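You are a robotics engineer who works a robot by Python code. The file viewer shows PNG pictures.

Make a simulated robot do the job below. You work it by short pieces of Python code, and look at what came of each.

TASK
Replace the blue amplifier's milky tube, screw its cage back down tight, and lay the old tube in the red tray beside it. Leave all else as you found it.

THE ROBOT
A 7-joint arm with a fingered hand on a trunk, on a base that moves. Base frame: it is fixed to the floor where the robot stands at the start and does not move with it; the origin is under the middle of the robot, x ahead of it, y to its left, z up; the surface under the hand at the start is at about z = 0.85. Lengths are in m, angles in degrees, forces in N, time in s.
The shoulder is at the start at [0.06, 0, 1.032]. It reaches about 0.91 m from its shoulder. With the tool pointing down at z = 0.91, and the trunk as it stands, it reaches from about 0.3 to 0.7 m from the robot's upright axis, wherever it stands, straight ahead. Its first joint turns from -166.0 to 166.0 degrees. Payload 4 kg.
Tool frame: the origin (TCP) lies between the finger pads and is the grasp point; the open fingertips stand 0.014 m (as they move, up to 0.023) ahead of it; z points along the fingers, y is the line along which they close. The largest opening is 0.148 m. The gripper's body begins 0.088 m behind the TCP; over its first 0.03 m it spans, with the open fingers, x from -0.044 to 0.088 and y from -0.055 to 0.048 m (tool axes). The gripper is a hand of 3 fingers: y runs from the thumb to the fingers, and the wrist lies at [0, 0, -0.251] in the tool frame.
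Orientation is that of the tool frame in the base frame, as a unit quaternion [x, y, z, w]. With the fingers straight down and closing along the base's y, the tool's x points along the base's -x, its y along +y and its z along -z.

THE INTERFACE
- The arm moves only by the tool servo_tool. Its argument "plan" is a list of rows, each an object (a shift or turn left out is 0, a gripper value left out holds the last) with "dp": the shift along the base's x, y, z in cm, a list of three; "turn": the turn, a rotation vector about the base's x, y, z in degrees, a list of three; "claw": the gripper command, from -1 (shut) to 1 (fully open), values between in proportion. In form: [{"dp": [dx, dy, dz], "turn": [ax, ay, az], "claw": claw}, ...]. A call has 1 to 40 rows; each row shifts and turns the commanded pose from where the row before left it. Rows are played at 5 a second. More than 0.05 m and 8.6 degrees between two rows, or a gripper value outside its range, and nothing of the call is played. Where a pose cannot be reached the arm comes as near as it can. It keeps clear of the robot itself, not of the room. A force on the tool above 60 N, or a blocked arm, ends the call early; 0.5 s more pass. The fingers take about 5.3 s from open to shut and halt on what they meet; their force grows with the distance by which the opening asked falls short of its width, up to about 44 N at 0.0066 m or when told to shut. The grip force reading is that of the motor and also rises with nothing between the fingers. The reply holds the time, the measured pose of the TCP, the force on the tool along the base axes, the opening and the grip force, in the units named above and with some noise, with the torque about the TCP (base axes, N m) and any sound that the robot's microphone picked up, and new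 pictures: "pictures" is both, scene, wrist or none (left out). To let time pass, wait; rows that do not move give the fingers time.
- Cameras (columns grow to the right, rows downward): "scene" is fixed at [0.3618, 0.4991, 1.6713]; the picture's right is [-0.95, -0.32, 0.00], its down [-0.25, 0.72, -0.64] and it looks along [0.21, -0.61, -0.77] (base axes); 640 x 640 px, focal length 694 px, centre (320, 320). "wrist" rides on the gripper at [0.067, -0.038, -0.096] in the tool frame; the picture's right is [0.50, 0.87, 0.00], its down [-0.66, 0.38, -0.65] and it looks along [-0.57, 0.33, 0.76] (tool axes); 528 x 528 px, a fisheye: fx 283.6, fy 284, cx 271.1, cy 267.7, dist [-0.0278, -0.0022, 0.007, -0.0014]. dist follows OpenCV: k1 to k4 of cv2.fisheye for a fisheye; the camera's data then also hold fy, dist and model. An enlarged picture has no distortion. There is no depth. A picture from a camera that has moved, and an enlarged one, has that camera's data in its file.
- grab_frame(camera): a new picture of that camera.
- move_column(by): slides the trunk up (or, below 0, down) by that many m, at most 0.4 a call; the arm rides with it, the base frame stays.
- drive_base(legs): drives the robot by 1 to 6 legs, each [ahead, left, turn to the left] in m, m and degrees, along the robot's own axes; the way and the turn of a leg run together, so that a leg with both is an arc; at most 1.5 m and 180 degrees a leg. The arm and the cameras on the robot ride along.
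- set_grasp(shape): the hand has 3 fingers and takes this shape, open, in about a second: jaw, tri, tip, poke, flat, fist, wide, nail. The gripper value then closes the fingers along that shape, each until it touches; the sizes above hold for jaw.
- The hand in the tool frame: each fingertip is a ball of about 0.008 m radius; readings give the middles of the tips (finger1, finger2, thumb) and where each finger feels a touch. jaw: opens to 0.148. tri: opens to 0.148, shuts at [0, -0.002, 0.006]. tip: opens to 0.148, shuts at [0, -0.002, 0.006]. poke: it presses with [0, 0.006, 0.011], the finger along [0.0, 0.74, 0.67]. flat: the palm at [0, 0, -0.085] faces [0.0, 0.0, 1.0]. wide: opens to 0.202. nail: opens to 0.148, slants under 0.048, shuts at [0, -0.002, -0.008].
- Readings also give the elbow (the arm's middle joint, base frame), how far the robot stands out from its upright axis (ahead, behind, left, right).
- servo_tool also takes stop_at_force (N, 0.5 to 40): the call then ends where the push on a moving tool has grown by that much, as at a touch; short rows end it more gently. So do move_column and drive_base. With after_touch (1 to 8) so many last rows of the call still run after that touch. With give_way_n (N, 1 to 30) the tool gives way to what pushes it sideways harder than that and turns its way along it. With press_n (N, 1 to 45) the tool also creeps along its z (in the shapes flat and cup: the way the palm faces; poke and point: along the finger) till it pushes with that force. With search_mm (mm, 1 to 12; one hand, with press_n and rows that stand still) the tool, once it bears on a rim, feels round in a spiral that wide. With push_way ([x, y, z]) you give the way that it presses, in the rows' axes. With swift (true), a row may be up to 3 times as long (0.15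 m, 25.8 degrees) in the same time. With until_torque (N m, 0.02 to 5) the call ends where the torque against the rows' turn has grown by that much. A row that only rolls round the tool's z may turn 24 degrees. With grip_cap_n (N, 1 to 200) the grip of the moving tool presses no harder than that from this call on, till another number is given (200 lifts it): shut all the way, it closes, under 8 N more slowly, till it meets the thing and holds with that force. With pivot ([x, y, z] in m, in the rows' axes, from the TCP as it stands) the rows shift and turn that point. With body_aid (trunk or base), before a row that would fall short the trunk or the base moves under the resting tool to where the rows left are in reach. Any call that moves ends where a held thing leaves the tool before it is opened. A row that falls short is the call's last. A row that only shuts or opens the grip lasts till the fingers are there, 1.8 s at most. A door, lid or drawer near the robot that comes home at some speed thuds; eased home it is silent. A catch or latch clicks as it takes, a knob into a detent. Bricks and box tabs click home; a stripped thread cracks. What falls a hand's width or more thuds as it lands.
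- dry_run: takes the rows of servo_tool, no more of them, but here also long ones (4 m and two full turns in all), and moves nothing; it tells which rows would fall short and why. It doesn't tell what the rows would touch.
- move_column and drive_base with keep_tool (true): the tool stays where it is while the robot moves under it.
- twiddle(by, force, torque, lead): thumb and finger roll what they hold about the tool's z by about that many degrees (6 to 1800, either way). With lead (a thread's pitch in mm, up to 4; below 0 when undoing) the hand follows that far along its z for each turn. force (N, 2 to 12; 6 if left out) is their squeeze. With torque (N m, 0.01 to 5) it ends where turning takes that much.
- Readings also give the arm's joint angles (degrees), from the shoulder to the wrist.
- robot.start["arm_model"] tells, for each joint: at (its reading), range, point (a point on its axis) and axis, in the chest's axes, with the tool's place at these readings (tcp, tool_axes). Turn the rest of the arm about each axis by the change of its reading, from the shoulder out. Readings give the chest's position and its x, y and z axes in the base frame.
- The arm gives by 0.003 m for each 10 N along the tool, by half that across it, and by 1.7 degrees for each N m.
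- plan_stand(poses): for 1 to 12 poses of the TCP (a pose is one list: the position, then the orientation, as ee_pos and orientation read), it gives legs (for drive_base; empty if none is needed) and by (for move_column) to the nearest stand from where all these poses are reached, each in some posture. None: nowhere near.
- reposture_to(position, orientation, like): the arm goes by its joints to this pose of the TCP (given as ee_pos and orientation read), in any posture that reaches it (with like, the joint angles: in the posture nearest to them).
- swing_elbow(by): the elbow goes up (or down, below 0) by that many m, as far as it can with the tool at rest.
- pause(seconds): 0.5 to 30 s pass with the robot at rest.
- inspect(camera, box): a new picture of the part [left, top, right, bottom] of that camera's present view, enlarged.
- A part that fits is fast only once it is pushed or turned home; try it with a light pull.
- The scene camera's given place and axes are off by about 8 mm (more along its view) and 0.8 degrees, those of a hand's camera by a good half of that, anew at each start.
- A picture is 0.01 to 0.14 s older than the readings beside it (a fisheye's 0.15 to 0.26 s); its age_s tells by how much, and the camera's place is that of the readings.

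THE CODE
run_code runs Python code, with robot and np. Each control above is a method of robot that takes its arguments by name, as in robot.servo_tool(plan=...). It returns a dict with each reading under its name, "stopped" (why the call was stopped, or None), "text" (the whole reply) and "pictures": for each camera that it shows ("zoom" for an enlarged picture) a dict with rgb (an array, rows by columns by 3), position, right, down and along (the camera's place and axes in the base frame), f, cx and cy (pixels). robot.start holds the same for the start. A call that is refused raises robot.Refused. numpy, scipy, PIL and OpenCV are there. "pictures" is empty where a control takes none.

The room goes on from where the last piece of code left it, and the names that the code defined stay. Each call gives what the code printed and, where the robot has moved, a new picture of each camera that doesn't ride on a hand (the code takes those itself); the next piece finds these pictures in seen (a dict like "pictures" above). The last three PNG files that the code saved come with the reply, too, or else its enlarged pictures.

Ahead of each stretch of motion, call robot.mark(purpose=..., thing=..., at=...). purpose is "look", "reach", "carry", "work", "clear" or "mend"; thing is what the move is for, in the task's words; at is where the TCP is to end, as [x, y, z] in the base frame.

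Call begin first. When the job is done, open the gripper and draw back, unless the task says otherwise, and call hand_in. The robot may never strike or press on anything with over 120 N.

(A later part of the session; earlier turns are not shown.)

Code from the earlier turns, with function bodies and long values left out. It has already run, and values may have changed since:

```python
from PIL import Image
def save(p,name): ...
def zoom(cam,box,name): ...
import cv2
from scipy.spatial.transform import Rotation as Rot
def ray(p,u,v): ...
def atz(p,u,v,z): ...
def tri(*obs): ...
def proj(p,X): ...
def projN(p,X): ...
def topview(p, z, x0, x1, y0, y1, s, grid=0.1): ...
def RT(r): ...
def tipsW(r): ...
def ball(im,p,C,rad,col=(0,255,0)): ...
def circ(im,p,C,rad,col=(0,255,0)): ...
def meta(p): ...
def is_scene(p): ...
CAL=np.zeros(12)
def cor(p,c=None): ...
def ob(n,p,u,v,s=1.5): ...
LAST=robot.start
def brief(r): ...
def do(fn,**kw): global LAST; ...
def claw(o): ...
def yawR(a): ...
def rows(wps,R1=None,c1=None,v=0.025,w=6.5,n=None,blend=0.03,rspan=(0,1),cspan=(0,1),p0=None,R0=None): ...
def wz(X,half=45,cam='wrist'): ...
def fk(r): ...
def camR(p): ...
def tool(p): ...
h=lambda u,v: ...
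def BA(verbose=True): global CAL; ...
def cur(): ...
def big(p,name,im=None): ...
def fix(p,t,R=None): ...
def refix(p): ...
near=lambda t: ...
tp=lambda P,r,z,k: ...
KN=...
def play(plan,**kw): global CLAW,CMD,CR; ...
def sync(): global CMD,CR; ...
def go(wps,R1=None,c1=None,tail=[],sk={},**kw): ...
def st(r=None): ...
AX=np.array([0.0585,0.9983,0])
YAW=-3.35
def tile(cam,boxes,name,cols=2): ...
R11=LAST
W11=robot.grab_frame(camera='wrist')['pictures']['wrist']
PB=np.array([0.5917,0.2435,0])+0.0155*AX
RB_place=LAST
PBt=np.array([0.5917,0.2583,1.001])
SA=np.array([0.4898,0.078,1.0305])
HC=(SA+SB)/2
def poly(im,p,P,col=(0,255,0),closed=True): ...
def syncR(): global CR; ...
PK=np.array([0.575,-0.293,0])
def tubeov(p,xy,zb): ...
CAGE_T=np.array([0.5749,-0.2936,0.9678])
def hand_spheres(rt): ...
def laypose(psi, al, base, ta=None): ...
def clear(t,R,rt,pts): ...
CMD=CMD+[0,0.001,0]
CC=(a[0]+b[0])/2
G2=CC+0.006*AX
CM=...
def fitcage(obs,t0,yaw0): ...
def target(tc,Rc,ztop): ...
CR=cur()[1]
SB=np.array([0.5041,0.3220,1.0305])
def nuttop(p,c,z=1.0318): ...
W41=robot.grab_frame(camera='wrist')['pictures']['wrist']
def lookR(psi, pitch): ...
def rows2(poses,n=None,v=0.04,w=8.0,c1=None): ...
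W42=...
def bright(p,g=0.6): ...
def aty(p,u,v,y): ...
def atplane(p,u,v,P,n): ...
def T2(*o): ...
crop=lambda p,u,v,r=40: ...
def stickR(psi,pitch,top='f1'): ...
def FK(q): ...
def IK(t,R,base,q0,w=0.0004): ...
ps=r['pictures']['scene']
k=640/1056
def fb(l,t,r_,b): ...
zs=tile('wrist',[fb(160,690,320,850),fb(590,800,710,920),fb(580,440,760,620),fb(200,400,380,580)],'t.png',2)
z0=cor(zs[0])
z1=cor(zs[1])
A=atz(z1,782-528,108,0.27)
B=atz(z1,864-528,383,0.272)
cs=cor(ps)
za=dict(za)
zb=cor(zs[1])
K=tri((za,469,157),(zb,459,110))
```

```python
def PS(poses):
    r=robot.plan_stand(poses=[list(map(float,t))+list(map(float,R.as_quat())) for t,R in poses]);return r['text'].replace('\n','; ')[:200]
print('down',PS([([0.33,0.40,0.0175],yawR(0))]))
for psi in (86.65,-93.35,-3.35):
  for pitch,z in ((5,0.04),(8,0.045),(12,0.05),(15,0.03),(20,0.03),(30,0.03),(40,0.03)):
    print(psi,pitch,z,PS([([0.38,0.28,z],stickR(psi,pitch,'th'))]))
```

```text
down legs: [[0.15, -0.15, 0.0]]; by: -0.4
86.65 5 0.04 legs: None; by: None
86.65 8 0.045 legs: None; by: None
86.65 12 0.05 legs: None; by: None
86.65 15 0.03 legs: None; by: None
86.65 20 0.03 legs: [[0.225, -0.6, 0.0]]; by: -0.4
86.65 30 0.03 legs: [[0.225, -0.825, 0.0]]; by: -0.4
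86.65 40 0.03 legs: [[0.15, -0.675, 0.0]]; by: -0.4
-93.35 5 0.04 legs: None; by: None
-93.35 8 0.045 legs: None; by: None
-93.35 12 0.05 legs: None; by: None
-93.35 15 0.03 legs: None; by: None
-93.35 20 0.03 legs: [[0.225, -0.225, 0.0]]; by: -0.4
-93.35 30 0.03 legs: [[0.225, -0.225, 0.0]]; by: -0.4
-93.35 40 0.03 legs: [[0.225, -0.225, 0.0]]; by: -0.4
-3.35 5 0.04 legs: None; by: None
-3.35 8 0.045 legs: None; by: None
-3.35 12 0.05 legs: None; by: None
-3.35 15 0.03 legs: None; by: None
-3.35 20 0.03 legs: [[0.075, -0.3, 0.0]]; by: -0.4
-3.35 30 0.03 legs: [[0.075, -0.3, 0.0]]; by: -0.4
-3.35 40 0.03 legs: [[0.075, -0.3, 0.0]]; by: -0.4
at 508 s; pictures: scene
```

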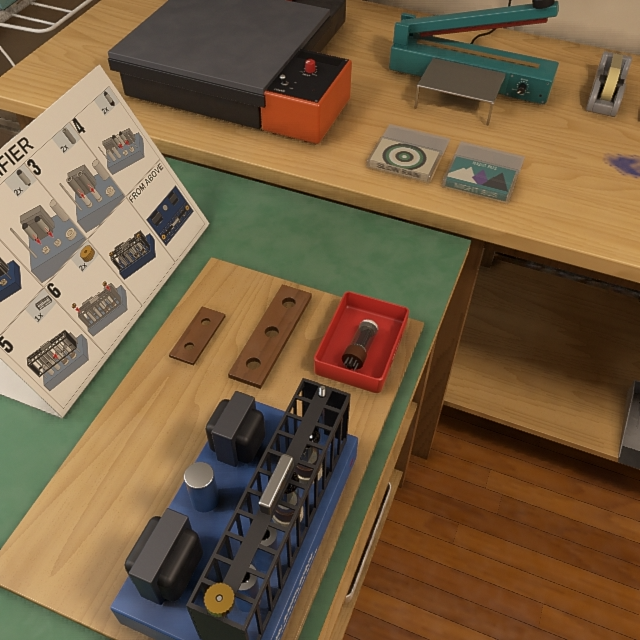

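```python
for n_ in ['W41','W42','W42n','W42w','W42r','W42s','W43','W0','W11','W17','R17','R23','R28']:
    o_=globals()[n_]
    if isinstance(o_,dict):
        print(n_, o_.get('position'), o_.get('along'), o_.get('wrist_force'), o_.get('ee_pos'), o_.get('opening'), o_.get('finger_force'))
    else: print(n_,type(o_))
big(W41,'a.png');big(W42,'b.png',bright(W42));big(W11,'c.png')
```

```text
W41 [0.2238 1.0064 1.198 ] [-0.0588 -0.6501 -0.7576] None None None None
W42 [0.4486 0.8568 0.082 ] [ 0.5923 -0.7587  0.2711] None None None None
W42n [0.4486 0.8571 0.0814] [ 0.5923 -0.7587  0.2711] None None None None
W42w [0.4486 0.8571 0.0814] [ 0.5923 -0.7587  0.2711] None None None None
W42r [0.4486 0.8571 0.0814] [ 0.5923 -0.7587  0.2711] None None None None
W42s [0.4486 0.8571 0.0814] [ 0.5923 -0.7587  0.2711] None None None None
W43 [0.2297 1.2143 0.6534] [-0.248   0.9369 -0.2464] None None None None
W0 [ 0.3598 -0.0994  1.2008] [ 0.5667  0.3269 -0.7563] None None None None
W11 [0.5721 0.3582 1.1502] [-0.5863 -0.2968 -0.7538] None None None None
W17 [0.527  0.1323 1.13  ] [-0.2929  0.5846 -0.7566] None None None None
R17 None None [-0.8, 0.6, 0.1] [0.4933, 0.201, 1.035] 0.0131 14.4
R23 None None [-1.0, 0.2, 0.8] [0.4948, 0.1796, 0.9795] 0.0228 7.2
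R28 None None [-0.2, 0.3, -0.4] [0.6283, -0.0319, 0.9258] 0.0265 7.3
at 508 s; pictures: a.png, b.png, c.png
```

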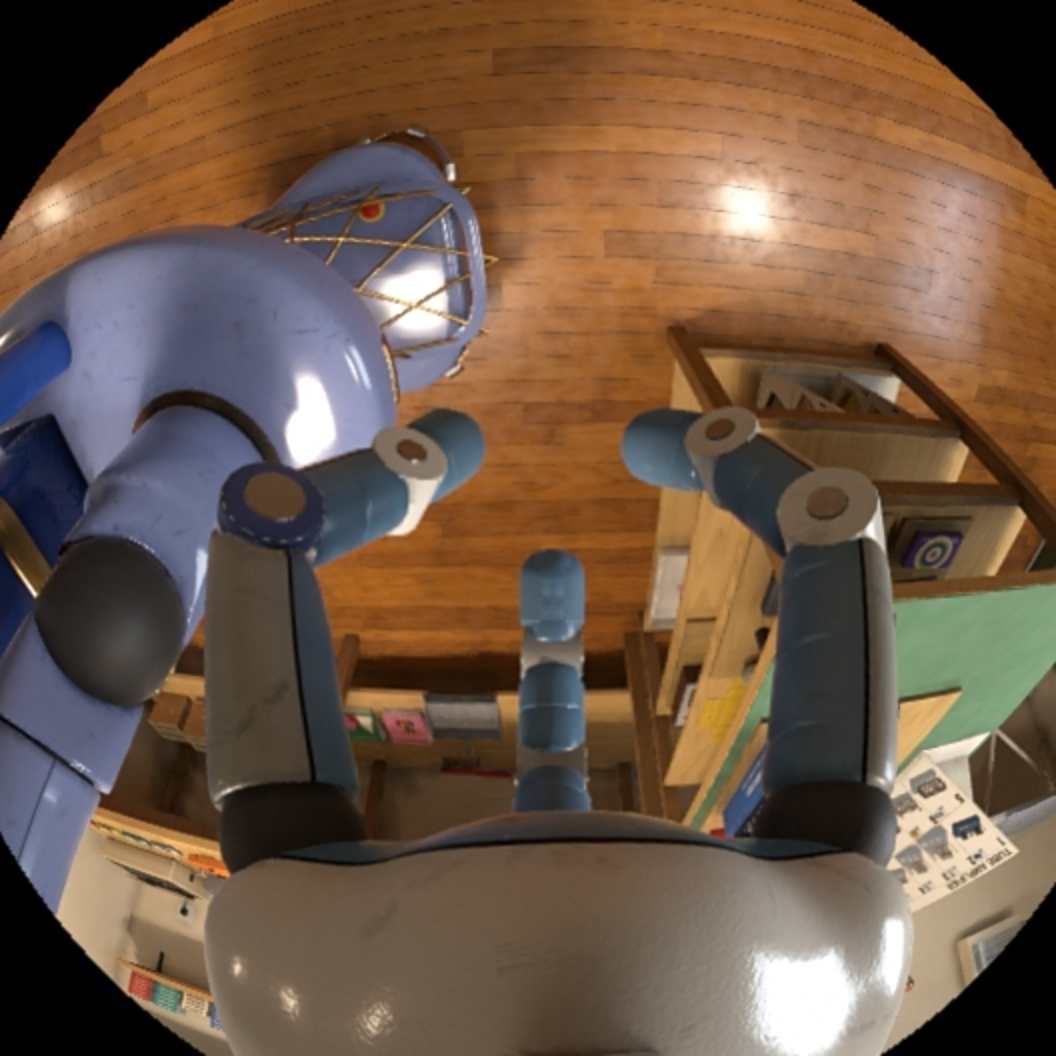

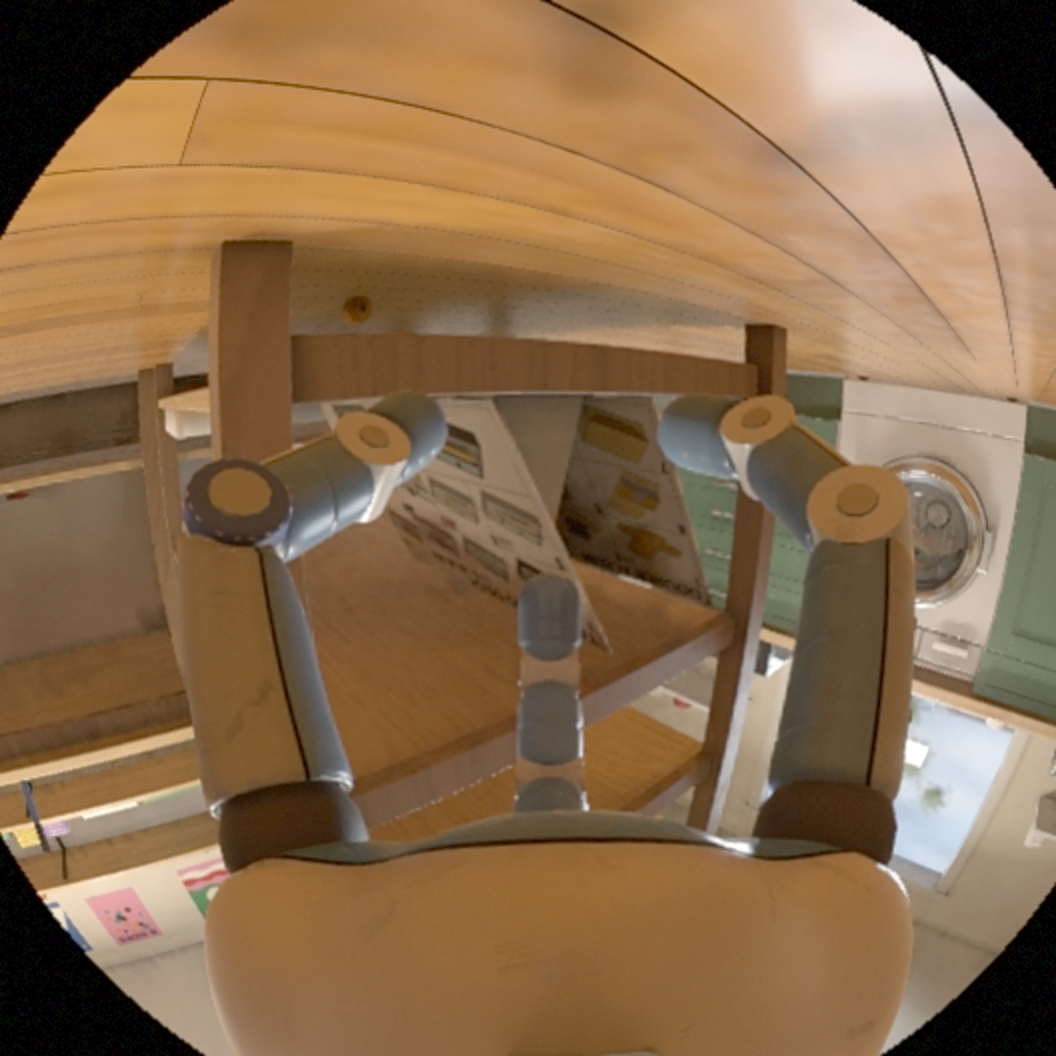

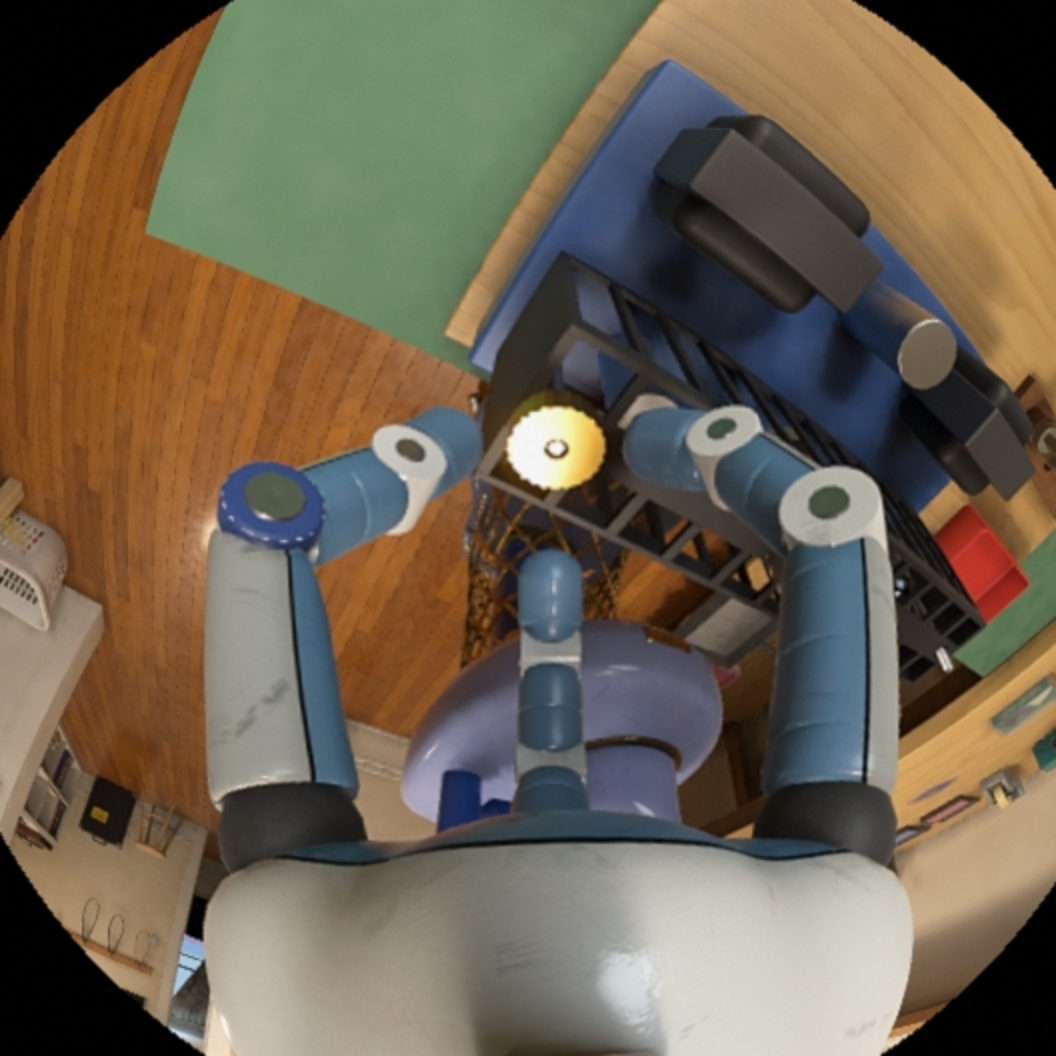

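```python
c11=cor(W11)
for (u,v),z in [((147,233),.85),((300,291),.85),((470,370),.85),((222,10),.85),((446,333),.862),((662,3),.862),((470,358),.917),((665,62),.917)]:
    print((u,v),atz(c11,*h(u,v),z))
for u,v in [(776,396),(740,550),(660,760),(530,1050)]:
    print('s',(u,v),atz(cs,u*k,v*k,0.85))
c41=cor(W41)
for (u,v),z in [((668,326),0),((487,300),0.0),((487,300),0.25),((470,190),0.25),((465,370),0.05),((450,170),0.05)]:
    print('41',(u,v),atz(c41,*h(u,v),z))
print(LAST['text'])
RH=Rot.from_rotvec(-AX*np.pi/2)*yawR(YAW-90)
print(RH.as_matrix().round(2))
poses={'nutB':([0.504,0.322,1.036],yawR(YAW-90)),'PB':([0.5917,0.258,1.0],yawR(YAW-90)),'lift':([0.497,0.2,1.17],yawR(YAW-90)),'A':([0.49,0.078,1.07],yawR(YAW-90)),'lay':([0.44,0.52,0.88],RH),'E':([0.50,0.64,0.90],yawR(YAW-180))}
for base in ([-0.08,0.33,1.1,0],[-0.12,0.3,1.15,0],[-0.05,0.25,1.03,0],[-0.1,0.25,1.03,0]):
    print(base);q=np.array([0,14,0,93,0,72,0.])
    for n_,(t,R) in poses.items():
        q,e,J=IK(t,R,np.array(base),q);print('  ',n_,q.round(0),round(e,2),J[3].round(2))
```

```text
(147, 233) [0.4439 0.5773 0.85  ]
(300, 291) [0.439  0.4563 0.85  ]
(470, 370) [0.4321 0.3406 0.85  ]
(222, 10) [0.5923 0.5714 0.85  ]
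(446, 333) [0.4531 0.3632 0.862 ]
(662, 3) [0.6722 0.3509 0.862 ]
(470, 358) [0.4691 0.348  0.917 ]
(665, 62) [0.6306 0.3389 0.917 ]
s (776, 396) [ 0.3873 -0.4096  0.85  ]
s (740, 550) [ 0.3798 -0.1962  0.85  ]
s (660, 760) [0.395  0.0358 0.85  ]
s (530, 1050) [0.4228 0.2747 0.85  ]
41 (668, 326) [0.4606 0.5733 0.    ]
41 (487, 300) [0.0642 0.6635 0.    ]
41 (487, 300) [0.0969 0.7359 0.25  ]
41 (470, 190) [0.0934 0.9369 0.25  ]
41 (465, 370) [0.     0.5199 0.05  ]
41 (450, 170) [0.0328 0.9694 0.05  ]
time: 508.2
ee_pos: [0.2001, 1.3278, 1.0179]
orientation: [-0.579, 0.757, 0.28, 0.113]
wrist_force: [0.6, -0.3, -0.3]
wrist_torque: [-0.01, -0.03, 0.02]
opening: 0.059
finger_force: 0.1
shape: tip
fingertips: [[0.0323, 0.0185, 0.006], [-0.0336, 0.0192, 0.0053], [-0.0008, -0.0381, 0.006]]
joint angles: [-96.1, 63.5, -93.3, 86.1, -81.1, -98.1, 27.1]
elbow: [-0.0746, 1.1126, 1.1813]
trunk travel left (down, up): [-0.467, 0.123]
robot x, y, heading: [-0.1419, 0.8074, -0.6]
stands out: [0.426, 0.32, 0.568, 0.321]
chest position: [-0.143, 0.8107, 1.0291]
chest axes: [[1.0, -0.0079, 0.0], [0.0079, 1.0, -0.0002], [0.0, 0.0002, 1.0]]
[[ 0.06 -0.    1.  ]
 [ 1.    0.   -0.06]
 [-0.    1.    0.  ]]
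[-0.08, 0.33, 1.1, 0]
   nutB [ 0. 32. -1. 79.  0. 69.  2.] 0.0 [0.19 0.33 1.37]
   PB [ 6. 53. -1. 47.  1. 80. -4.] 0.0 [0.27 0.3  1.27]
   lift [ 13.  33.  -2.  54.   1.  94. -11.] 0.0 [0.19 0.28 1.36]
   A [ 25.  40.  -3.  59.   2.  81. -24.] 0.0 [0.2  0.23 1.33]
   lay [-53.  66.  -8. 126.  53. -92.  14.] 0.0 [0.18 0.58 1.2 ]
   E [ -5.  70.  63.  60. 121. -78. -30.] 0.0 [0.3  0.39 1.2 ]
[-0.12, 0.3, 1.15, 0]
   nutB [-3. 42. -1. 71.  0. 68.  5.] 0.0 [0.19 0.31 1.38]
   PB [ 4. 70. -0. 24.  0. 87. -0.] 0.0 [0.27 0.28 1.23]
   lift [10. 40. -1. 51.  1. 90. -7.] 0.0 [0.18 0.26 1.39]
   A [ 21.  47.  -2.  56.   1.  78. -19.] 0.0 [0.19 0.2  1.35]
   lay [-51.  75.  -8. 110.  52. -88.   9.] 0.0 [0.15 0.56 1.2 ]
   E [-18.  82.  61.  31. 119. -82. -41.] 0.0 [0.25 0.43 1.18]
[-0.05, 0.25, 1.03, 0]
   nutB [-7. 25.  1. 77. -0. 78. 12.] 0.0 [0.18 0.27 1.32]
   PB [-1. 43.  1. 54. -0. 83.  4.] 0.0 [0.27 0.25 1.25]
   lift [  5.  26.  -1.  51.   0. 102.  -3.] 0.0 [0.19 0.23 1.32]
   A [ 18.  27.  -3.  68.   2.  85. -17.] 0.0 [0.19 0.19 1.31]
   lay [-69.  54. -11. 125.  65. -81.   3.] 0.0 [0.12 0.52 1.2 ]
   E [-22.  64.  48.  45. 138. -84. -33.] 0.0 [0.29 0.39 1.16]
[-0.1, 0.25, 1.03, 0]
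   nutB [-7. 35.  0. 61. -0. 84. 11.] 0.0 [0.18 0.28 1.28]
   PB [  0.  65.   7.  13.  -7. 102.   5.] 0.41 [0.28 0.25 1.14]
   lift [  5.  43.   0.  23.  -0. 114.  -2.] 0.37 [0.21 0.23 1.25]
   A [ 17.  38.  -1.  50.   1.  92. -15.] 0.0 [0.18 0.18 1.27]
   lay [-64.  56. -14. 120.  60. -77.   1.] 0.0 [0.1  0.51 1.19]
   E [-32.  75.  37.  13. 144. -94. -47.] 1.01 [0.23 0.44 1.09]
at 508 s; pictures: none, as the robot has not moved
```

```python
from scipy.spatial.transform import Slerp
def track(poses,base,q,n=12,pr=True):
    out=[]
    for (t0,R0),(t1,R1) in zip(poses[:-1],poses[1:]):
        S=Slerp([0,1],Rot.concatenate([R0,R1]));em=0
        for u in np.linspace(0,1,n+1)[1:]:
            q,e,J=IK(np.array(t0)*(1-u)+np.array(t1)*u,S(u),base,q,w=0.002);em=max(em,e);out.append((q,J))
        if pr: print('  ',np.round(t1,3),q.round(0),round(em,2),J[3].round(2),J[5].round(2))
    return out
base=np.array([-0.06,0.30,1.03,0])
for yw in (-90,90):
    RV=yawR(YAW+yw);RH=Rot.from_rotvec(-AX*np.pi/2)*RV
    q,e,J=IK([0.497,0.2,1.03],RV,base,np.array([0,25,0,77,0,78,0 if yw<0 else -170.]));print(q.round(0),e)
    track([([0.497,0.2,1.03],RV),([0.497,0.2,1.17],RV),([0.47,0.5,1.15],RV),([0.44,0.505,0.95],RH),([0.44,0.505,0.88],RH),([0.39,0.505,0.88],RH),([0.5,0.63,1.0],yawR(YAW-180)),([0.5,0.63,0.9],yawR(YAW-180))],base,q)
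q0=np.array(LAST['joint angles']);q1,e,J=IK([0.49,0.34,1.16],yawR(YAW-90),base,np.array([0,25,0,77,0,78,0.]))
print(q1)
for u in np.linspace(0,1,9): p,R,J=FK(q0*(1-u)+q1*u);print((p+base[:3]).round(2),R.as_matrix()[:,2].round(2))
```

```text
[ 9. 27. -3. 76.  1. 78. -9.] 5.896251677008777e-06
   [0.497 0.2   1.17 ] [ 10.  31.  -3.  44.   2. 105.  -9.] 0.0 [0.2  0.26 1.3 ] [0.5  0.2  1.42]
   [0.47 0.5  1.15] [-21.  30.   3.  49.  -2. 101.  27.] 0.0 [0.19 0.37 1.3 ] [0.47 0.5  1.4 ]
   [0.44  0.505 0.95 ] [ -33.   40.   17.  139. -131.   97.  171.] 0.0 [0.2  0.44 1.27] [0.19 0.52 0.95]
   [0.44  0.505 0.88 ] [ -25.   57.   23.  134. -138.  109.  171.] 0.0 [0.26 0.44 1.19] [0.19 0.52 0.88]
   [0.39  0.505 0.88 ] [ -26.   57.   29.  139. -132.  114.  171.] 1.42 [0.26 0.45 1.19] [0.15 0.52 0.89]
   [0.5  0.63 1.  ] [-11.  64.  79.  45. -64. 101. 148.] 0.0 [0.29 0.39 1.17] [0.5  0.63 1.25]
   [0.5  0.63 0.9 ] [ -5.  70.  77.  59. -66.  90. 155.] 0.0 [0.31 0.36 1.14] [0.5  0.63 1.15]
[  42.   34.   48.   76.  -25.   81. -171.] 9.145029894375045e-05
   [0.497 0.2   1.17 ] [  36.   40.   63.   44.  -38.  111. -171.] 0.0 [0.2  0.19 1.28] [0.5  0.2  1.42]
   [0.47 0.5  1.15] [   3.   39.   63.   49.  -36.  107. -136.] 0.0 [0.23 0.32 1.28] [0.47 0.5  1.4 ]
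   [0.44  0.505 0.95 ] [ -12.   48.   39.  139. -139.  108.  -21.] 0.0 [0.26 0.38 1.24] [0.19 0.52 0.95]
   [0.44  0.505 0.88 ] [ -17.   60.   31.  134. -144.  114.  -16.] 0.0 [0.29 0.41 1.17] [0.19 0.52 0.88]
   [0.39  0.505 0.88 ] [ -32.   57.   24.  139. -129.  114.   -2.] 0.0 [0.25 0.47 1.18] [0.14 0.52 0.88]
   [0.5  0.63 1.  ] [ -43.   50.  -26.   45. -161.  -89.  -61.] 0.0 [0.21 0.48 1.22] [0.5  0.63 1.25]
   [0.5  0.63 0.9 ] [ -45.   52.  -25.   59. -160.  -73.  -63.] 0.0 [0.21 0.49 1.21] [0.5  0.63 1.15]
[ -4.4814  25.9453   0.3355  53.7443  -0.1439 100.3148   8.1068]
[0.28 0.82 1.02] [-0.15  0.55 -0.82]
[0.43 0.84 1.05] [ 0.18  0.77 -0.62]
[0.57 0.8  1.1 ] [ 0.55  0.75 -0.37]
[0.69 0.7  1.14] [ 0.85  0.48 -0.2 ]
[0.75 0.55 1.16] [ 0.97  0.09 -0.22]
[0.74 0.43 1.14] [ 0.88 -0.24 -0.42]
[0.68 0.35 1.12] [ 0.63 -0.35 -0.7 ]
[0.59 0.33 1.12] [ 0.31 -0.23 -0.92]
[0.49 0.34 1.16] [ 0.  0. -1.]
at 508 s; pictures: none, as the robot has not moved
```

```python
robot.mark(purpose='mend',thing='cage nut B, to free the cage as a rake for the dropped nut',at=[0.504,0.335,1.14])
r=do('drive_base',legs=[[0.0976,-0.536,0]]);print(r['stopped'],r['robot x, y, heading'],r['chest position'])
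RV=yawR(YAW-90)
def BS(): return np.r_[LAST['chest position'],LAST['robot x, y, heading'][2]]
q0=np.array(LAST['joint angles']);tgt=[0.504,0.335,1.14];q1,e,J=IK(tgt,RV,BS(),np.array([0,25,0,77,0,78,0.]))
pp=np.array([FK(q0*(1-u)+q1*u)[0]+BS()[:3] for u in np.linspace(0,1,12)]);print(q1,e,pp.round(2))
if not r['stopped'] and pp[6:,2].min()>1.09:
    r=do('reposture_to',position=tgt,orientation=RV.as_quat().tolist(),like=q1.tolist());print(r['stopped'])
    syncR();st()
    W50=robot.grab_frame(camera='wrist')['pictures']['wrist'];big(W50,'w.png')
```

```text
None [-0.0462, 0.2827, -0.3] [-0.0459, 0.2814, 1.0303]
[-6.0736 24.9811  0.8519 58.9506 -0.3567 96.0746  9.8574] 2.6343253260512776e-05 [[0.29 0.8  1.02]
 [0.4  0.82 1.04]
 [0.5  0.81 1.07]
 [0.6  0.77 1.1 ]
 [0.68 0.69 1.13]
 [0.74 0.59 1.14]
 [0.76 0.49 1.14]
 [0.74 0.41 1.12]
 [0.71 0.35 1.11]
 [0.65 0.33 1.1 ]
 [0.58 0.33 1.11]
 [0.5  0.34 1.14]]
None
time: 517.6; ee_pos: [0.5046, 0.3355, 1.1401]; wrist_force: [0.3, 0.3, -0.1]; wrist_torque: [-0.03, 0.0, -0.01]; opening: 0.0593; finger_force: 0.1; fingertips: [[0.0323, 0.0185, 0.006], [-0.0336, 0.0192, 0.0053], [-0.0008, -0.0381, 0.006]]; joint angles: [-4.9, 24.9, 3.1, 59.0, -1.4, 96.2, 10.2]
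  cam [0.5035 0.3365 1.1398] fk [0.5029 0.3352 1.1393] CMD [0.5035 0.3356 1.1396] rot [  0.01  -0.06 -93.1 ] chest z 1.0301
at 518 s; pictures: scene, w.png
```

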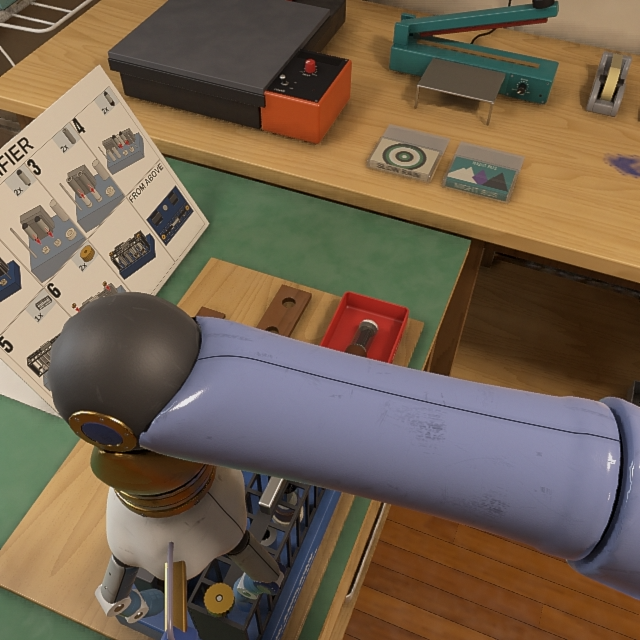

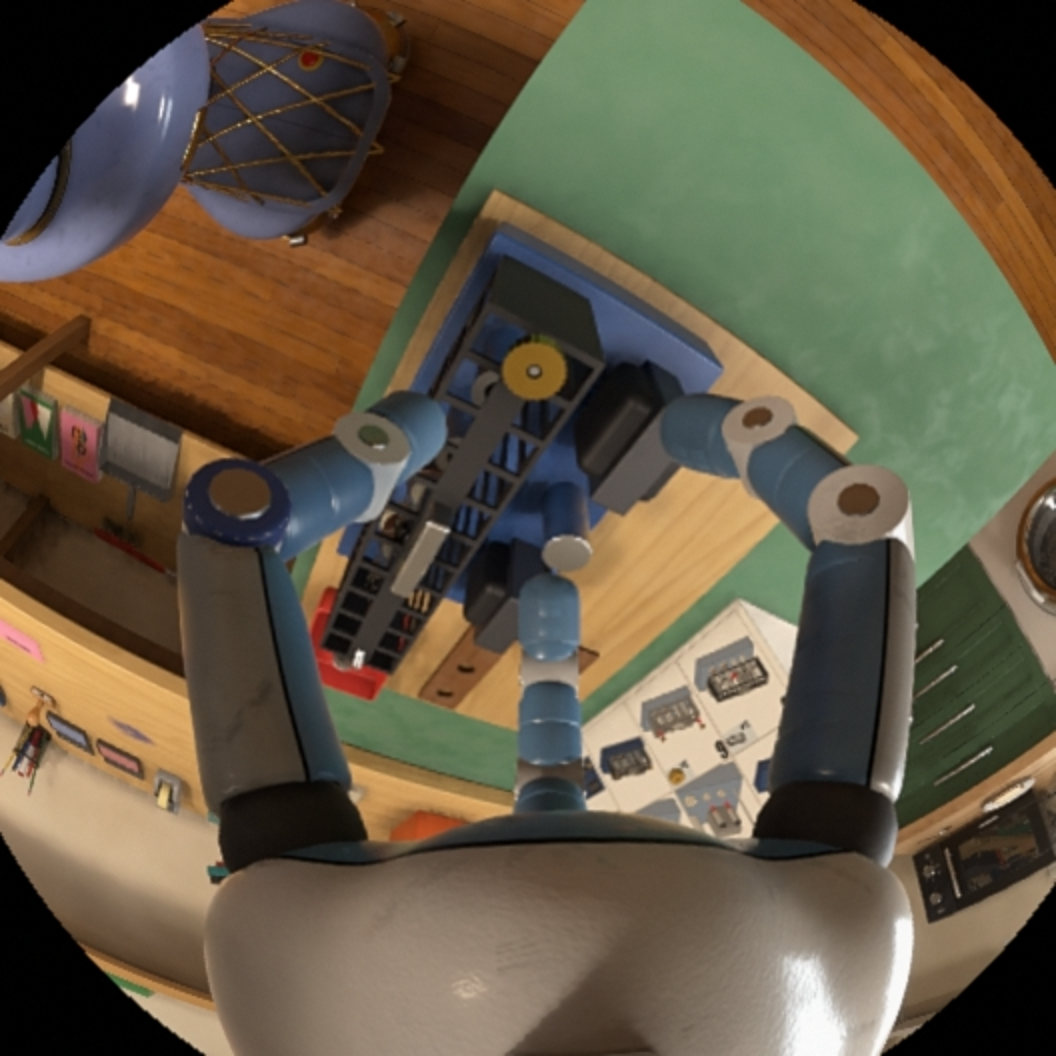

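```python
c50=fix(W50,CMD)
print('nutB',atz(c50,*h(534,370),1.0315),'studA',atz(c50,*h(358,662),1.031))
for (u,v),z in [((585,3),.85),((500,125),.85),((440,235),.85),((497,190),.862),((858,438),.862),((750,3),.85),((900,140),.85)]: print((u,v),atz(c50,*h(u,v),z))
def seq(poses):
    t0,R0=CMD,CR;out=[]
    for t,R in poses:
        out.append({'dp':((np.array(t)-t0)*100).tolist(),'turn':(R*R0.inv()).as_rotvec(degrees=True).tolist()});t0,R0=np.array(t),R
    return out
RH=Rot.from_rotvec(-AX*np.pi/2)*RV
RE=yawR(YAW-180)
print(robot.dry_run(plan=seq([([0.504,0.322,1.036],RV),([0.5917,0.258,1.0],RV),([0.497,0.2,1.03],RV),([0.497,0.2,1.165],RV),([0.47,0.5,1.15],RV),([0.44,0.505,0.97],RH),([0.44,0.505,0.88],RH),([0.40,0.505,0.88],RH),([0.5,0.63,1.0],RE),([0.5,0.63,0.9],RE)]))['text'])
RV2=yawR(YAW+90);RH2=Rot.from_rotvec(-AX*np.pi/2)*RV2
print(robot.dry_run(plan=seq([([0.497,0.2,1.03],yawR(0)),([0.497,0.2,1.03],RV2),([0.497,0.2,1.165],RV2),([0.47,0.5,1.15],RV2),([0.44,0.505,0.97],RH2),([0.44,0.505,0.88],RH2),([0.40,0.505,0.88],RH2),([0.5,0.63,1.0],RE),([0.5,0.63,0.9],RE)]))['text'])
zq=wz(np.array([0.504,0.322,1.0315]),40);save(zq,'z.png');print(proj(fix(zq,CMD),np.array([0.504,0.322,1.0315])))
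```

```text
nutB [0.5069 0.3213 1.0315] studA [0.492  0.0992 1.031 ]
(585, 3) [0.4476 0.5028 0.85  ]
(500, 125) [0.4409 0.3993 0.85  ]
(440, 235) [0.438  0.3127 0.85  ]
(497, 190) [0.4595 0.3587 0.862 ]
(858, 438) [0.8043 0.3353 0.862 ]
(750, 3) [0.5346 0.5653 0.85  ]
(900, 140) [0.6781 0.5546 0.85  ]
would fall short: row 8 (row 8: joint 6, 7 at its end (1 is at the shoulder); short by 0.009 m and 0.0 degrees; another posture of the arm reaches the last pose; with body_aid the robot looks for a place from which the rows are in reach)
fingertips at the last pose, as now bent (base frame): [[0.531, 0.608, 0.894], [0.466, 0.613, 0.894], [0.503, 0.667, 0.894]]
every row is in reach
fingertips at the last pose, as now bent (base frame): [[0.531, 0.608, 0.894], [0.466, 0.613, 0.894], [0.503, 0.667, 0.894]]
[239.4035 256.2523]
at 518 s; pictures: scene, z.png
```

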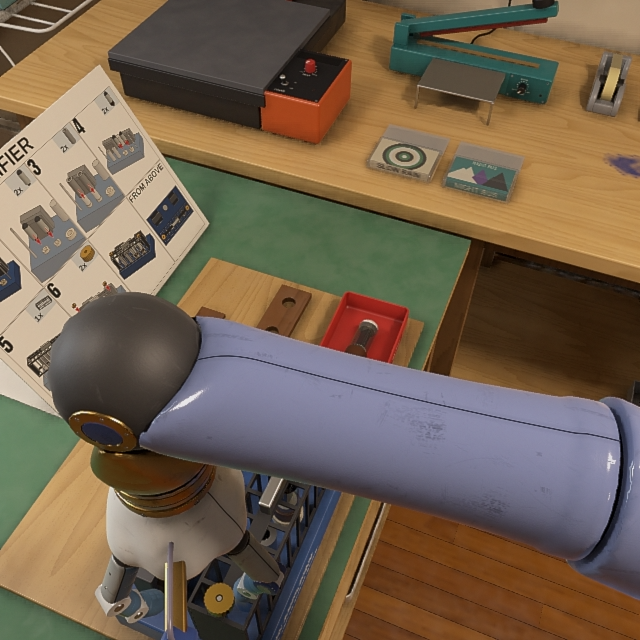

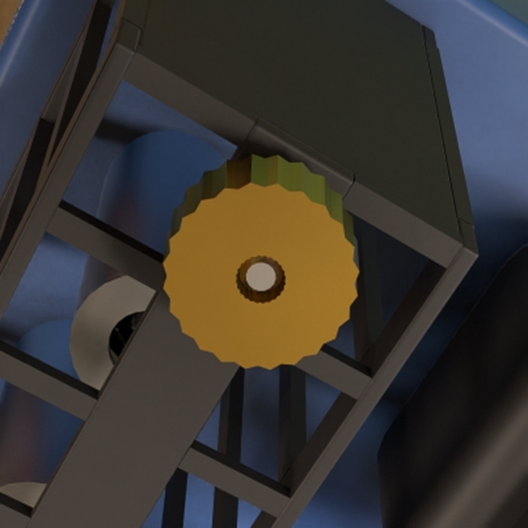

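```python
print(KN,CAL)
pts={'sA':SA+[0,0,0.0005],'brd':np.array([0.4531,0.3632,0.862]),'cap':np.array([0.59,0.178,0.99]),'hd':np.array([0.497,0.2,1.0345])}
Z={n_:wz(X,25) for n_,X in pts.items()}
ims=[]
for n_,p in Z.items():
    im=p['rgb'].copy();uv=proj(fix(p,CMD),pts[n_]);cv2.drawMarker(im,tuple(int(x) for x in uv),(0,255,0),0,12);ims.append(im);print(n_,uv)
Image.fromarray(np.vstack([np.hstack(ims[:2]),np.hstack(ims[2:])])).save('t.png')
S50=zoom('scene',[80,440,280,640],'s.png')
```

```text
[(array([ 0.3549, -0.0202,  1.1001]), {'position': array([ 0.3594, -0.0996,  1.2016]), 'right': array([-0.5001,  0.866 , -0.0004]), 'down': array([0.6548, 0.3785, 0.6542]), 'along': array([ 0.5667,  0.3269, -0.7563]), 'f': 875.8, 'cx': -404.3, 'cy': 635.5, 'age_s': 0.177}, 180, 325, 25.0), (array([ 0.4969, -0.0202,  1.1001]), {'position': array([ 0.3594, -0.0996,  1.2016]), 'right': array([-0.5001,  0.866 , -0.0004]), 'down': array([0.6548, 0.3785, 0.6542]), 'along': array([ 0.5667,  0.3269, -0.7563]), 'f': 1477.2, 'cx': 275.9, 'cy': -195.4, 'age_s': 0.177}, 294, 208, 15.0), (array([ 0.4259, -0.1432,  1.1001]), {'position': array([ 0.3594, -0.0996,  1.2016]), 'right': array([-0.5001,  0.866 , -0.0004]), 'down': array([0.6548, 0.3785, 0.6542]), 'along': array([ 0.5667,  0.3269, -0.7563]), 'f': 852.5, 'cx': 933.5, 'cy': 637.6, 'age_s': 0.177}, 404, 330, 25.0), (array([ 0.4969, -0.0202,  1.1001]), {'position': array([0.3618, 0.4991, 1.6713]), 'right': array([-0.9471, -0.3209,  0.    ]), 'down': array([-0.2456,  0.725 , -0.6435]), 'along': array([ 0.2065, -0.6095, -0.7654]), 'f': 2611.9, 'cx': -18.8, 'cy': 527.1, 'age_s': 0.096}, 74, 380, 10.0), (array([ 0.3549, -0.0202,  1.1001]), {'position': array([0.3618, 0.4991, 1.6713]), 'right': array([-0.9471, -0.3209,  0.    ]), 'down': array([-0.2456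,  0.725 , -0.6435]), 'along': array([ 0.2065, -0.6095, -0.7654]), 'f': 2611.9, 'cx': -18.8, 'cy': 527.1, 'age_s': 0.096}, 557, 503, 10.0), (array([0.4608, 0.0948, 1.0623]), {'position': array([0.4246, 0.0389, 1.1633]), 'right': array([-0.5001,  0.866 , -0.0004]), 'down': array([0.6548, 0.3785, 0.6542]), 'along': array([ 0.5667,  0.3269, -0.7563]), 'f': 736.7, 'cx': 245.1, 'cy': 383.0, 'age_s': 0.18}, 453.75, 239.75, 20.0), (array([0.5214, 0.0948, 1.0623]), {'position': array([0.4246, 0.0389, 1.1633]), 'right': array([-0.5001,  0.866 , -0.0004]), 'down': array([0.6548, 0.3785, 0.6542]), 'along': array([ 0.5667,  0.3269, -0.7563]), 'f': 736.7, 'cx': 245.1, 'cy': 383.0, 'age_s': 0.18}, 255.75, 472.75, 20.0), (array([0.4911, 0.0423, 1.0623]), {'position': array([0.4246, 0.0389, 1.1633]), 'right': array([-0.5001,  0.866 , -0.0004]), 'down': array([0.6548, 0.3785, 0.6542]), 'along': array([ 0.5667,  0.3269, -0.7563]), 'f': 736.7, 'cx': 245.1, 'cy': 383.0, 'age_s': 0.18}, 82.25, 241.25, 20.0), (array([0.5214, 0.0948, 1.0623]), {'position': array([0.3618, 0.4991, 1.6713]), 'right': array([-0.9471, -0.3209,  0.    ]), 'down': array([-0.2456,  0.725 , -0.6435]), 'along': array([ 0.2065, -0.6095, -0.7654]), 'f': 3415.6, 'cx': 320.0, 'cy': 49.2, 'age_s': 0.066}, 162, 324, 12.5), (array([0.4608, 0.0948, 1.0623]), {'position': array([0.3618, 0.4991, 1.6713]), 'right': array([-0.9471, -0.3209,  0.    ]), 'down': array([-0.2456,  0.725 , -0.6435]), 'along': array([ 0.2065, -0.6095, -0.7654]), 'f': 3415.6, 'cx': 320.0, 'cy': 49.2, 'age_s': 0.066}, 438, 402, 12.5), (array([0.4911, 0.0423, 1.0623]), {'position': array([0.3618, 0.4991, 1.6713]), 'right': array([-0.9471, -0.3209,  0.    ]), 'down': array([-0.2456,  0.725 , -0.6435]), 'along': array([ 0.2065, -0.6095, -0.7654]), 'f': 3415.6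, 'cx': 320.0, 'cy': 49.2, 'age_s': 0.066}, 378, 175, 12.5)] [-0.0022  0.0017 -0.0126  0.0009 -0.0025 -0.0092  0.0062  0.0036  0.0118  0.0022  0.0059 -0.0064]
sA [242.5086 279.759 ]
brd [235.7991 232.7935]
cap [254.9143 271.7298]
hd [235.5142 279.7104]
at 518 s; pictures: t.png, s.png
```

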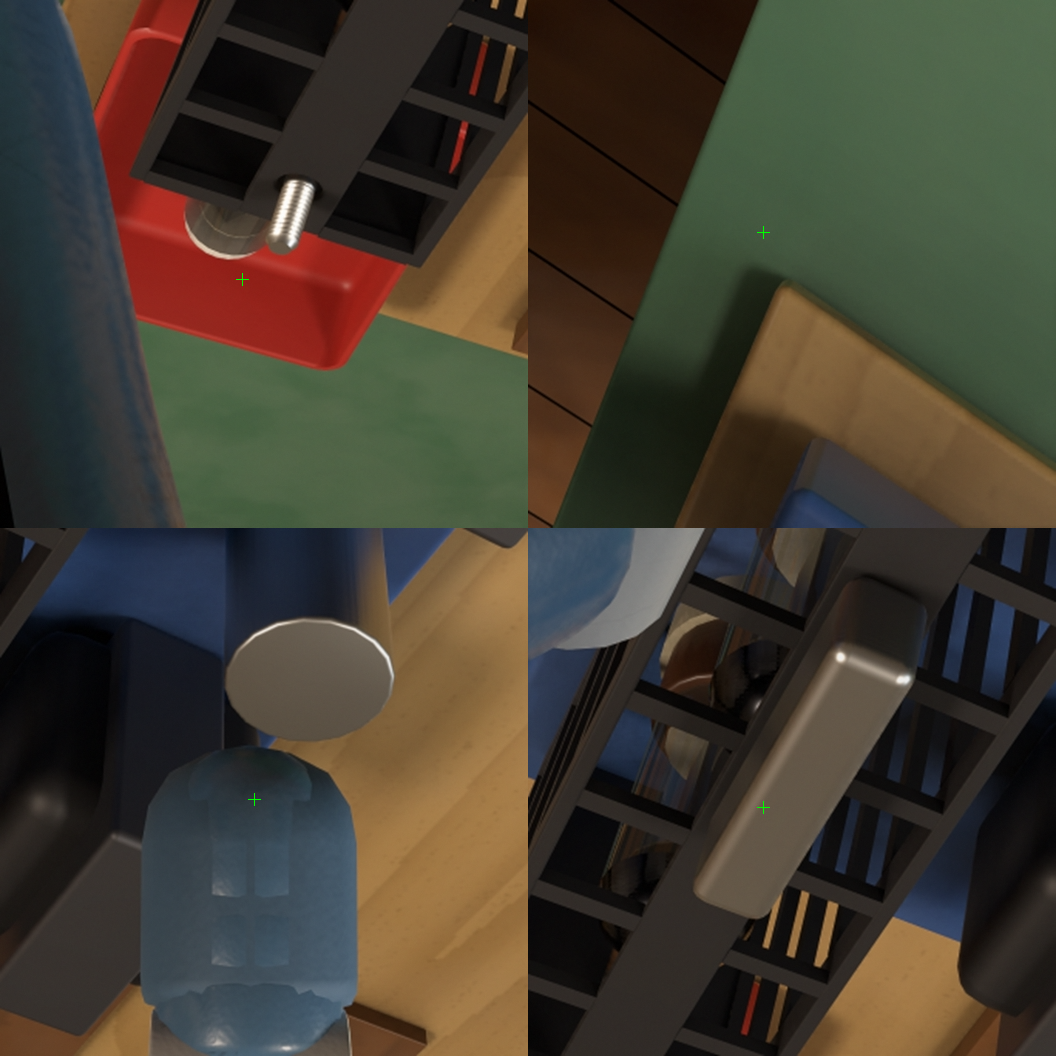

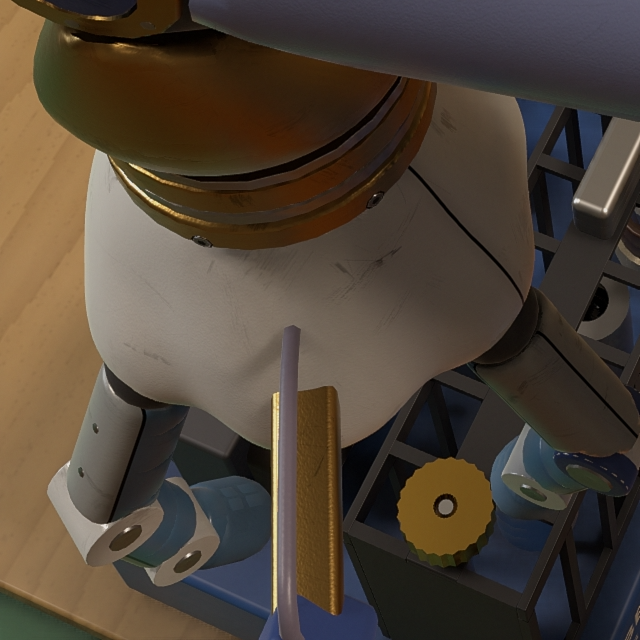

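```python
def CF(p): return cor(fix(p,CMD))
print('nutB',atz(CF(zq),261,276,1.0315),'sA',atz(CF(Z['sA']),281,244,1.031))
c50=CF(W50)
for (u,v),z in [((585,3),.85),((500,125),.85),((440,235),.85),((497,190),.862),((858,438),.862),((750,3),.85),((900,140),.85)]: print((u,v),atz(c50,*h(u,v),z))
print('board corner',tri((CF(Z['brd']),785-528,284),(c11,*h(446,333))))
print(atz(CF(Z['brd']),758-528,0,0.85),atz(CF(Z['brd']),556-528,526,0.85))
print(PB,PBt,RB_place if not isinstance(RB_place,dict) else RB_place['text'])
print(R11['text'] if isinstance(R11,dict) else R11)
```

```text
nutB [0.5034 0.3214 1.0315] sA [0.4897 0.0793 1.031 ]
(585, 3) [0.4385 0.5095 0.85  ]
(500, 125) [0.4321 0.4032 0.85  ]
(440, 235) [0.4295 0.3141 0.85  ]
(497, 190) [0.4516 0.3615 0.862 ]
(858, 438) [0.8041 0.3399 0.862 ]
(750, 3) [0.5273 0.5739 0.85  ]
(900, 140) [0.6739 0.5633 0.85  ]
board corner (array([0.4511, 0.362 , 0.8583]), [0.0012273574739953262, 0.0012273574739953593])
[0.4315 0.3923 0.85  ] [0.4271 0.3057 0.85  ]
[0.5926 0.259  0.    ] [0.5917 0.2583 1.001 ] time: 256.0
ee_pos: [0.5931, 0.2591, 1.0005]
orientation: [0.853, -0.523, 0.0, 0.002]
wrist_force: [-0.4, -0.7, 1.0]
wrist_torque: [0.01, 0.02, 0.01]
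opening: 0.0201
finger_force: 3.5
shape: tip
fingertips: [[0.0156, 0.0103, 0.0058], [-0.0174, 0.01, 0.0059], [-0.0001, -0.0169, 0.0055]]
touch: [[0.0107, 0.0057, 0.0053], [-0.0114, 0.0078, 0.0056], [0.0011, -0.0116, 0.0063]]
joint angles: [-10.7, 49.8, 38.0, 48.3, -28.2, 89.1, -168.9]
elbow: [0.3307, 0.0732, 1.2261]
joints allow a turn about the tool's z of: [360.0, -10.0]
trunk travel left (down, up): [-0.467, 0.123]
robot x, y, heading: [-0.0001, 0.0008, 0.1]
stands out: [0.686, 0.285, 0.32, 0.261]
chest position: [0.0002, -0.0005, 1.0321]
chest axes: [[1.0, 0.0, -0.0001], [0.0, 1.0, -0.0001], [0.0001, 0.0001, 1.0]]
stopped in row 3: the force on the tool changed by as much as was asked; the commanded pose now lies on the row's line, as far along as the tool got
time: 144.2
ee_pos: [0.5015, 0.3228, 1.056]
orientation: [1.0, -0.027, -0.001, 0.0]
wrist_force: [-0.2, -0.6, -0.4]
wrist_torque: [0.02, -0.02, 0.01]
opening: 0.0403
finger_force: 0.1
shape: tip
fingertips: [[0.0246, 0.0139, 0.0061], [-0.0249, 0.0139, 0.0054], [-0.0006, -0.0278, 0.0062]]
joint angles: [-41.5, 35.1, -10.2, 58.2, 6.0, 87.3, 125.9]
elbow: [0.2315, 0.1449, 1.2862]
joints allow a turn about the tool's z of: [50.0, -320.0]
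trunk travel left (down, up): [-0.467, 0.123]
robot x, y, heading: [-0.0001, 0.0008, 0.1]
stands out: [0.599, 0.285, 0.392, 0.261]
chest position: [0.0003, -0.0003, 1.0321]
chest axes: [[1.0, 0.0, -0.0002], [0.0, 1.0, -0.0003], [0.0002, 0.0003, 1.0]]
at 518 s; pictures: none, as the robot has not moved
```

```python
NBp=np.array([0.5038,0.3218,1.0355])
robot.mark(purpose='mend',thing='cage nut B: undo it to free the cage',at=NBp.tolist())
r=go([NBp+[0,0,0.04],NBp],R1=RV,c1=claw(0.04),cspan=(0,0.7),v=0.02,sk=dict(grip_cap_n=22));st()
r=play([{'claw':-1},{},{},{}],grip_cap_n=22);st()
zq=zoom('wrist',[205,150,345,290],'z.png')
```

```text
time: 519.7; ee_pos: [0.5042, 0.3206, 1.0351]; wrist_force: [0.0, -0.6, 0.1]; wrist_torque: [0.01, 0.01, -0.02]; opening: 0.0399; finger_force: 0.1; fingertips: [[0.0238, 0.0136, 0.0058], [-0.0249, 0.0142, 0.0067], [-0.0005, -0.0282, 0.0056]]; joint angles: [-3.3, 23.7, 2.5, 79.4, -1.1, 77.0, 9.0]; joints allow a turn about the tool's z of: [200.0, -220.0]
  cam [0.5059 0.3206 1.0359] fk [0.5038 0.3208 1.0346] CMD [0.5038 0.3218 1.0355] rot [ -0.08  -0.02 -93.55] chest z 1.0301
time: 521.6; ee_pos: [0.5042, 0.3206, 1.0347]; wrist_force: [0.0, -0.9, -0.3]; mean force: [0.14, 0.02, 0.06]; wrist_torque: [0.02, -0.03, -0.03]; opening: 0.0197; finger_force: 15.8; fingertips: [[0.0154, 0.0098, 0.0061], [-0.0142, 0.008, 0.0051], [0.0, -0.0182, 0.006]]; touch: [[0.0112, 0.006, 0.0058], [-0.0097, 0.0054, 0.0055], [-0.0001, -0.0127, 0.0063]]; joint angles: [-3.3, 23.7, 2.5, 79.4, -1.1, 77.0, 9.0]; joints allow a turn about the tool's z of: [200.0, -220.0]
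  cam [0.506  0.3206 1.0354] fk [0.5039 0.3208 1.0344] CMD [0.5038 0.3218 1.0355] rot [ -0.09   0.03 -93.54] chest z 1.0301
at 522 s; pictures: scene, z.png
```

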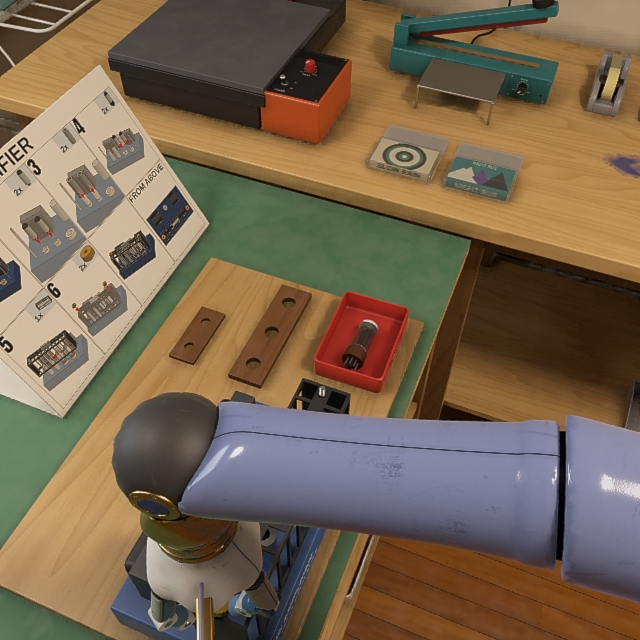

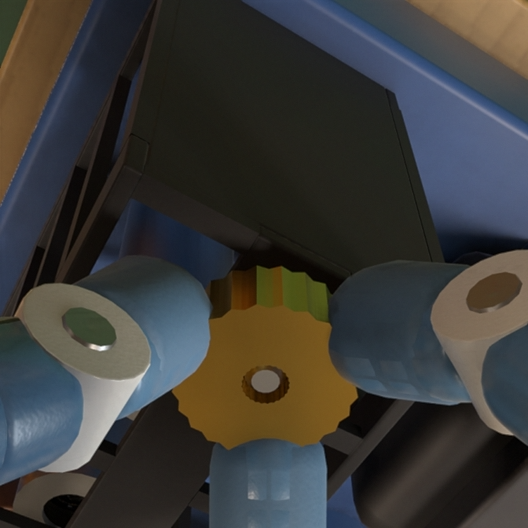

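```python
r=play([{'turn':[0,0,a]} for a in (2,3,4,6,8,12,16,16,16,12,6)],until_torque=0.9);print(r['stopped']);st()
zq=zoom('wrist',[205,150,345,290],'z.png')
if not r['stopped']:
    r=play([{}],grip_cap_n=4)
    r=do('twiddle',by=-1800,lead=-1.0,force=4);syncR();st()
    zq=zoom('wrist',[205,150,345,290],'z2.png')
```

```text
None
time: 524.3; ee_pos: [0.5042, 0.3238, 1.0354]; wrist_force: [3.9, 4.7, 0.5]; wrist_torque: [0.02, 0.03, -0.02]; opening: 0.0195; finger_force: 21.8; fingertips: [[0.0149, 0.0086, 0.0053], [-0.0124, 0.0103, 0.0045], [0.0, -0.0182, 0.006]]; touch: [[0.0114, 0.0045, 0.006], [-0.0083, 0.0062, 0.0054], [-0.0002, -0.0134, 0.0062]]; joint angles: [8.9, 24.8, 20.1, 79.3, -8.4, 77.6, -86.8]; joints allow a turn about the tool's z of: [300.0, -90.0]
  cam [0.5053 0.324  1.0349] fk [0.5041 0.3231 1.034 ] CMD [0.5038 0.3218 1.0355] rot [0.11 0.23 7.69] chest z 1.0301
time: 582.1; ee_pos: [0.5056, 0.3221, 1.0455]; wrist_force: [1.0, 1.2, 0.7]; mean force: [0.3, 0.89, 2.45]; wrist_torque: [0.03, -0.05, 0.03]; opening: 0.0191; finger_force: 3.6; fingertips: [[0.0114, 0.0063, 0.0045], [-0.0126, 0.0071, 0.004], [0.0, -0.0144, 0.0045]]; touch: [[0.0099, 0.0068, 0.0132], [-0.0102, 0.0075, 0.0118], -]; joint angles: [7.8, 24.6, 18.5, 77.5, -7.3, 79.4, -7.1]; fingers rolled: -820.0; strokes: 6; stopped: the grip shut on nothing
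  cam [0.5044 0.3243 1.0461] fk [0.5058 0.3235 1.0462] CMD [0.5054 0.3233 1.046 ] rot [  0.14   0.64 -72.75] chest z 1.0316
at 582 s; pictures: scene, z.png, z2.png
```

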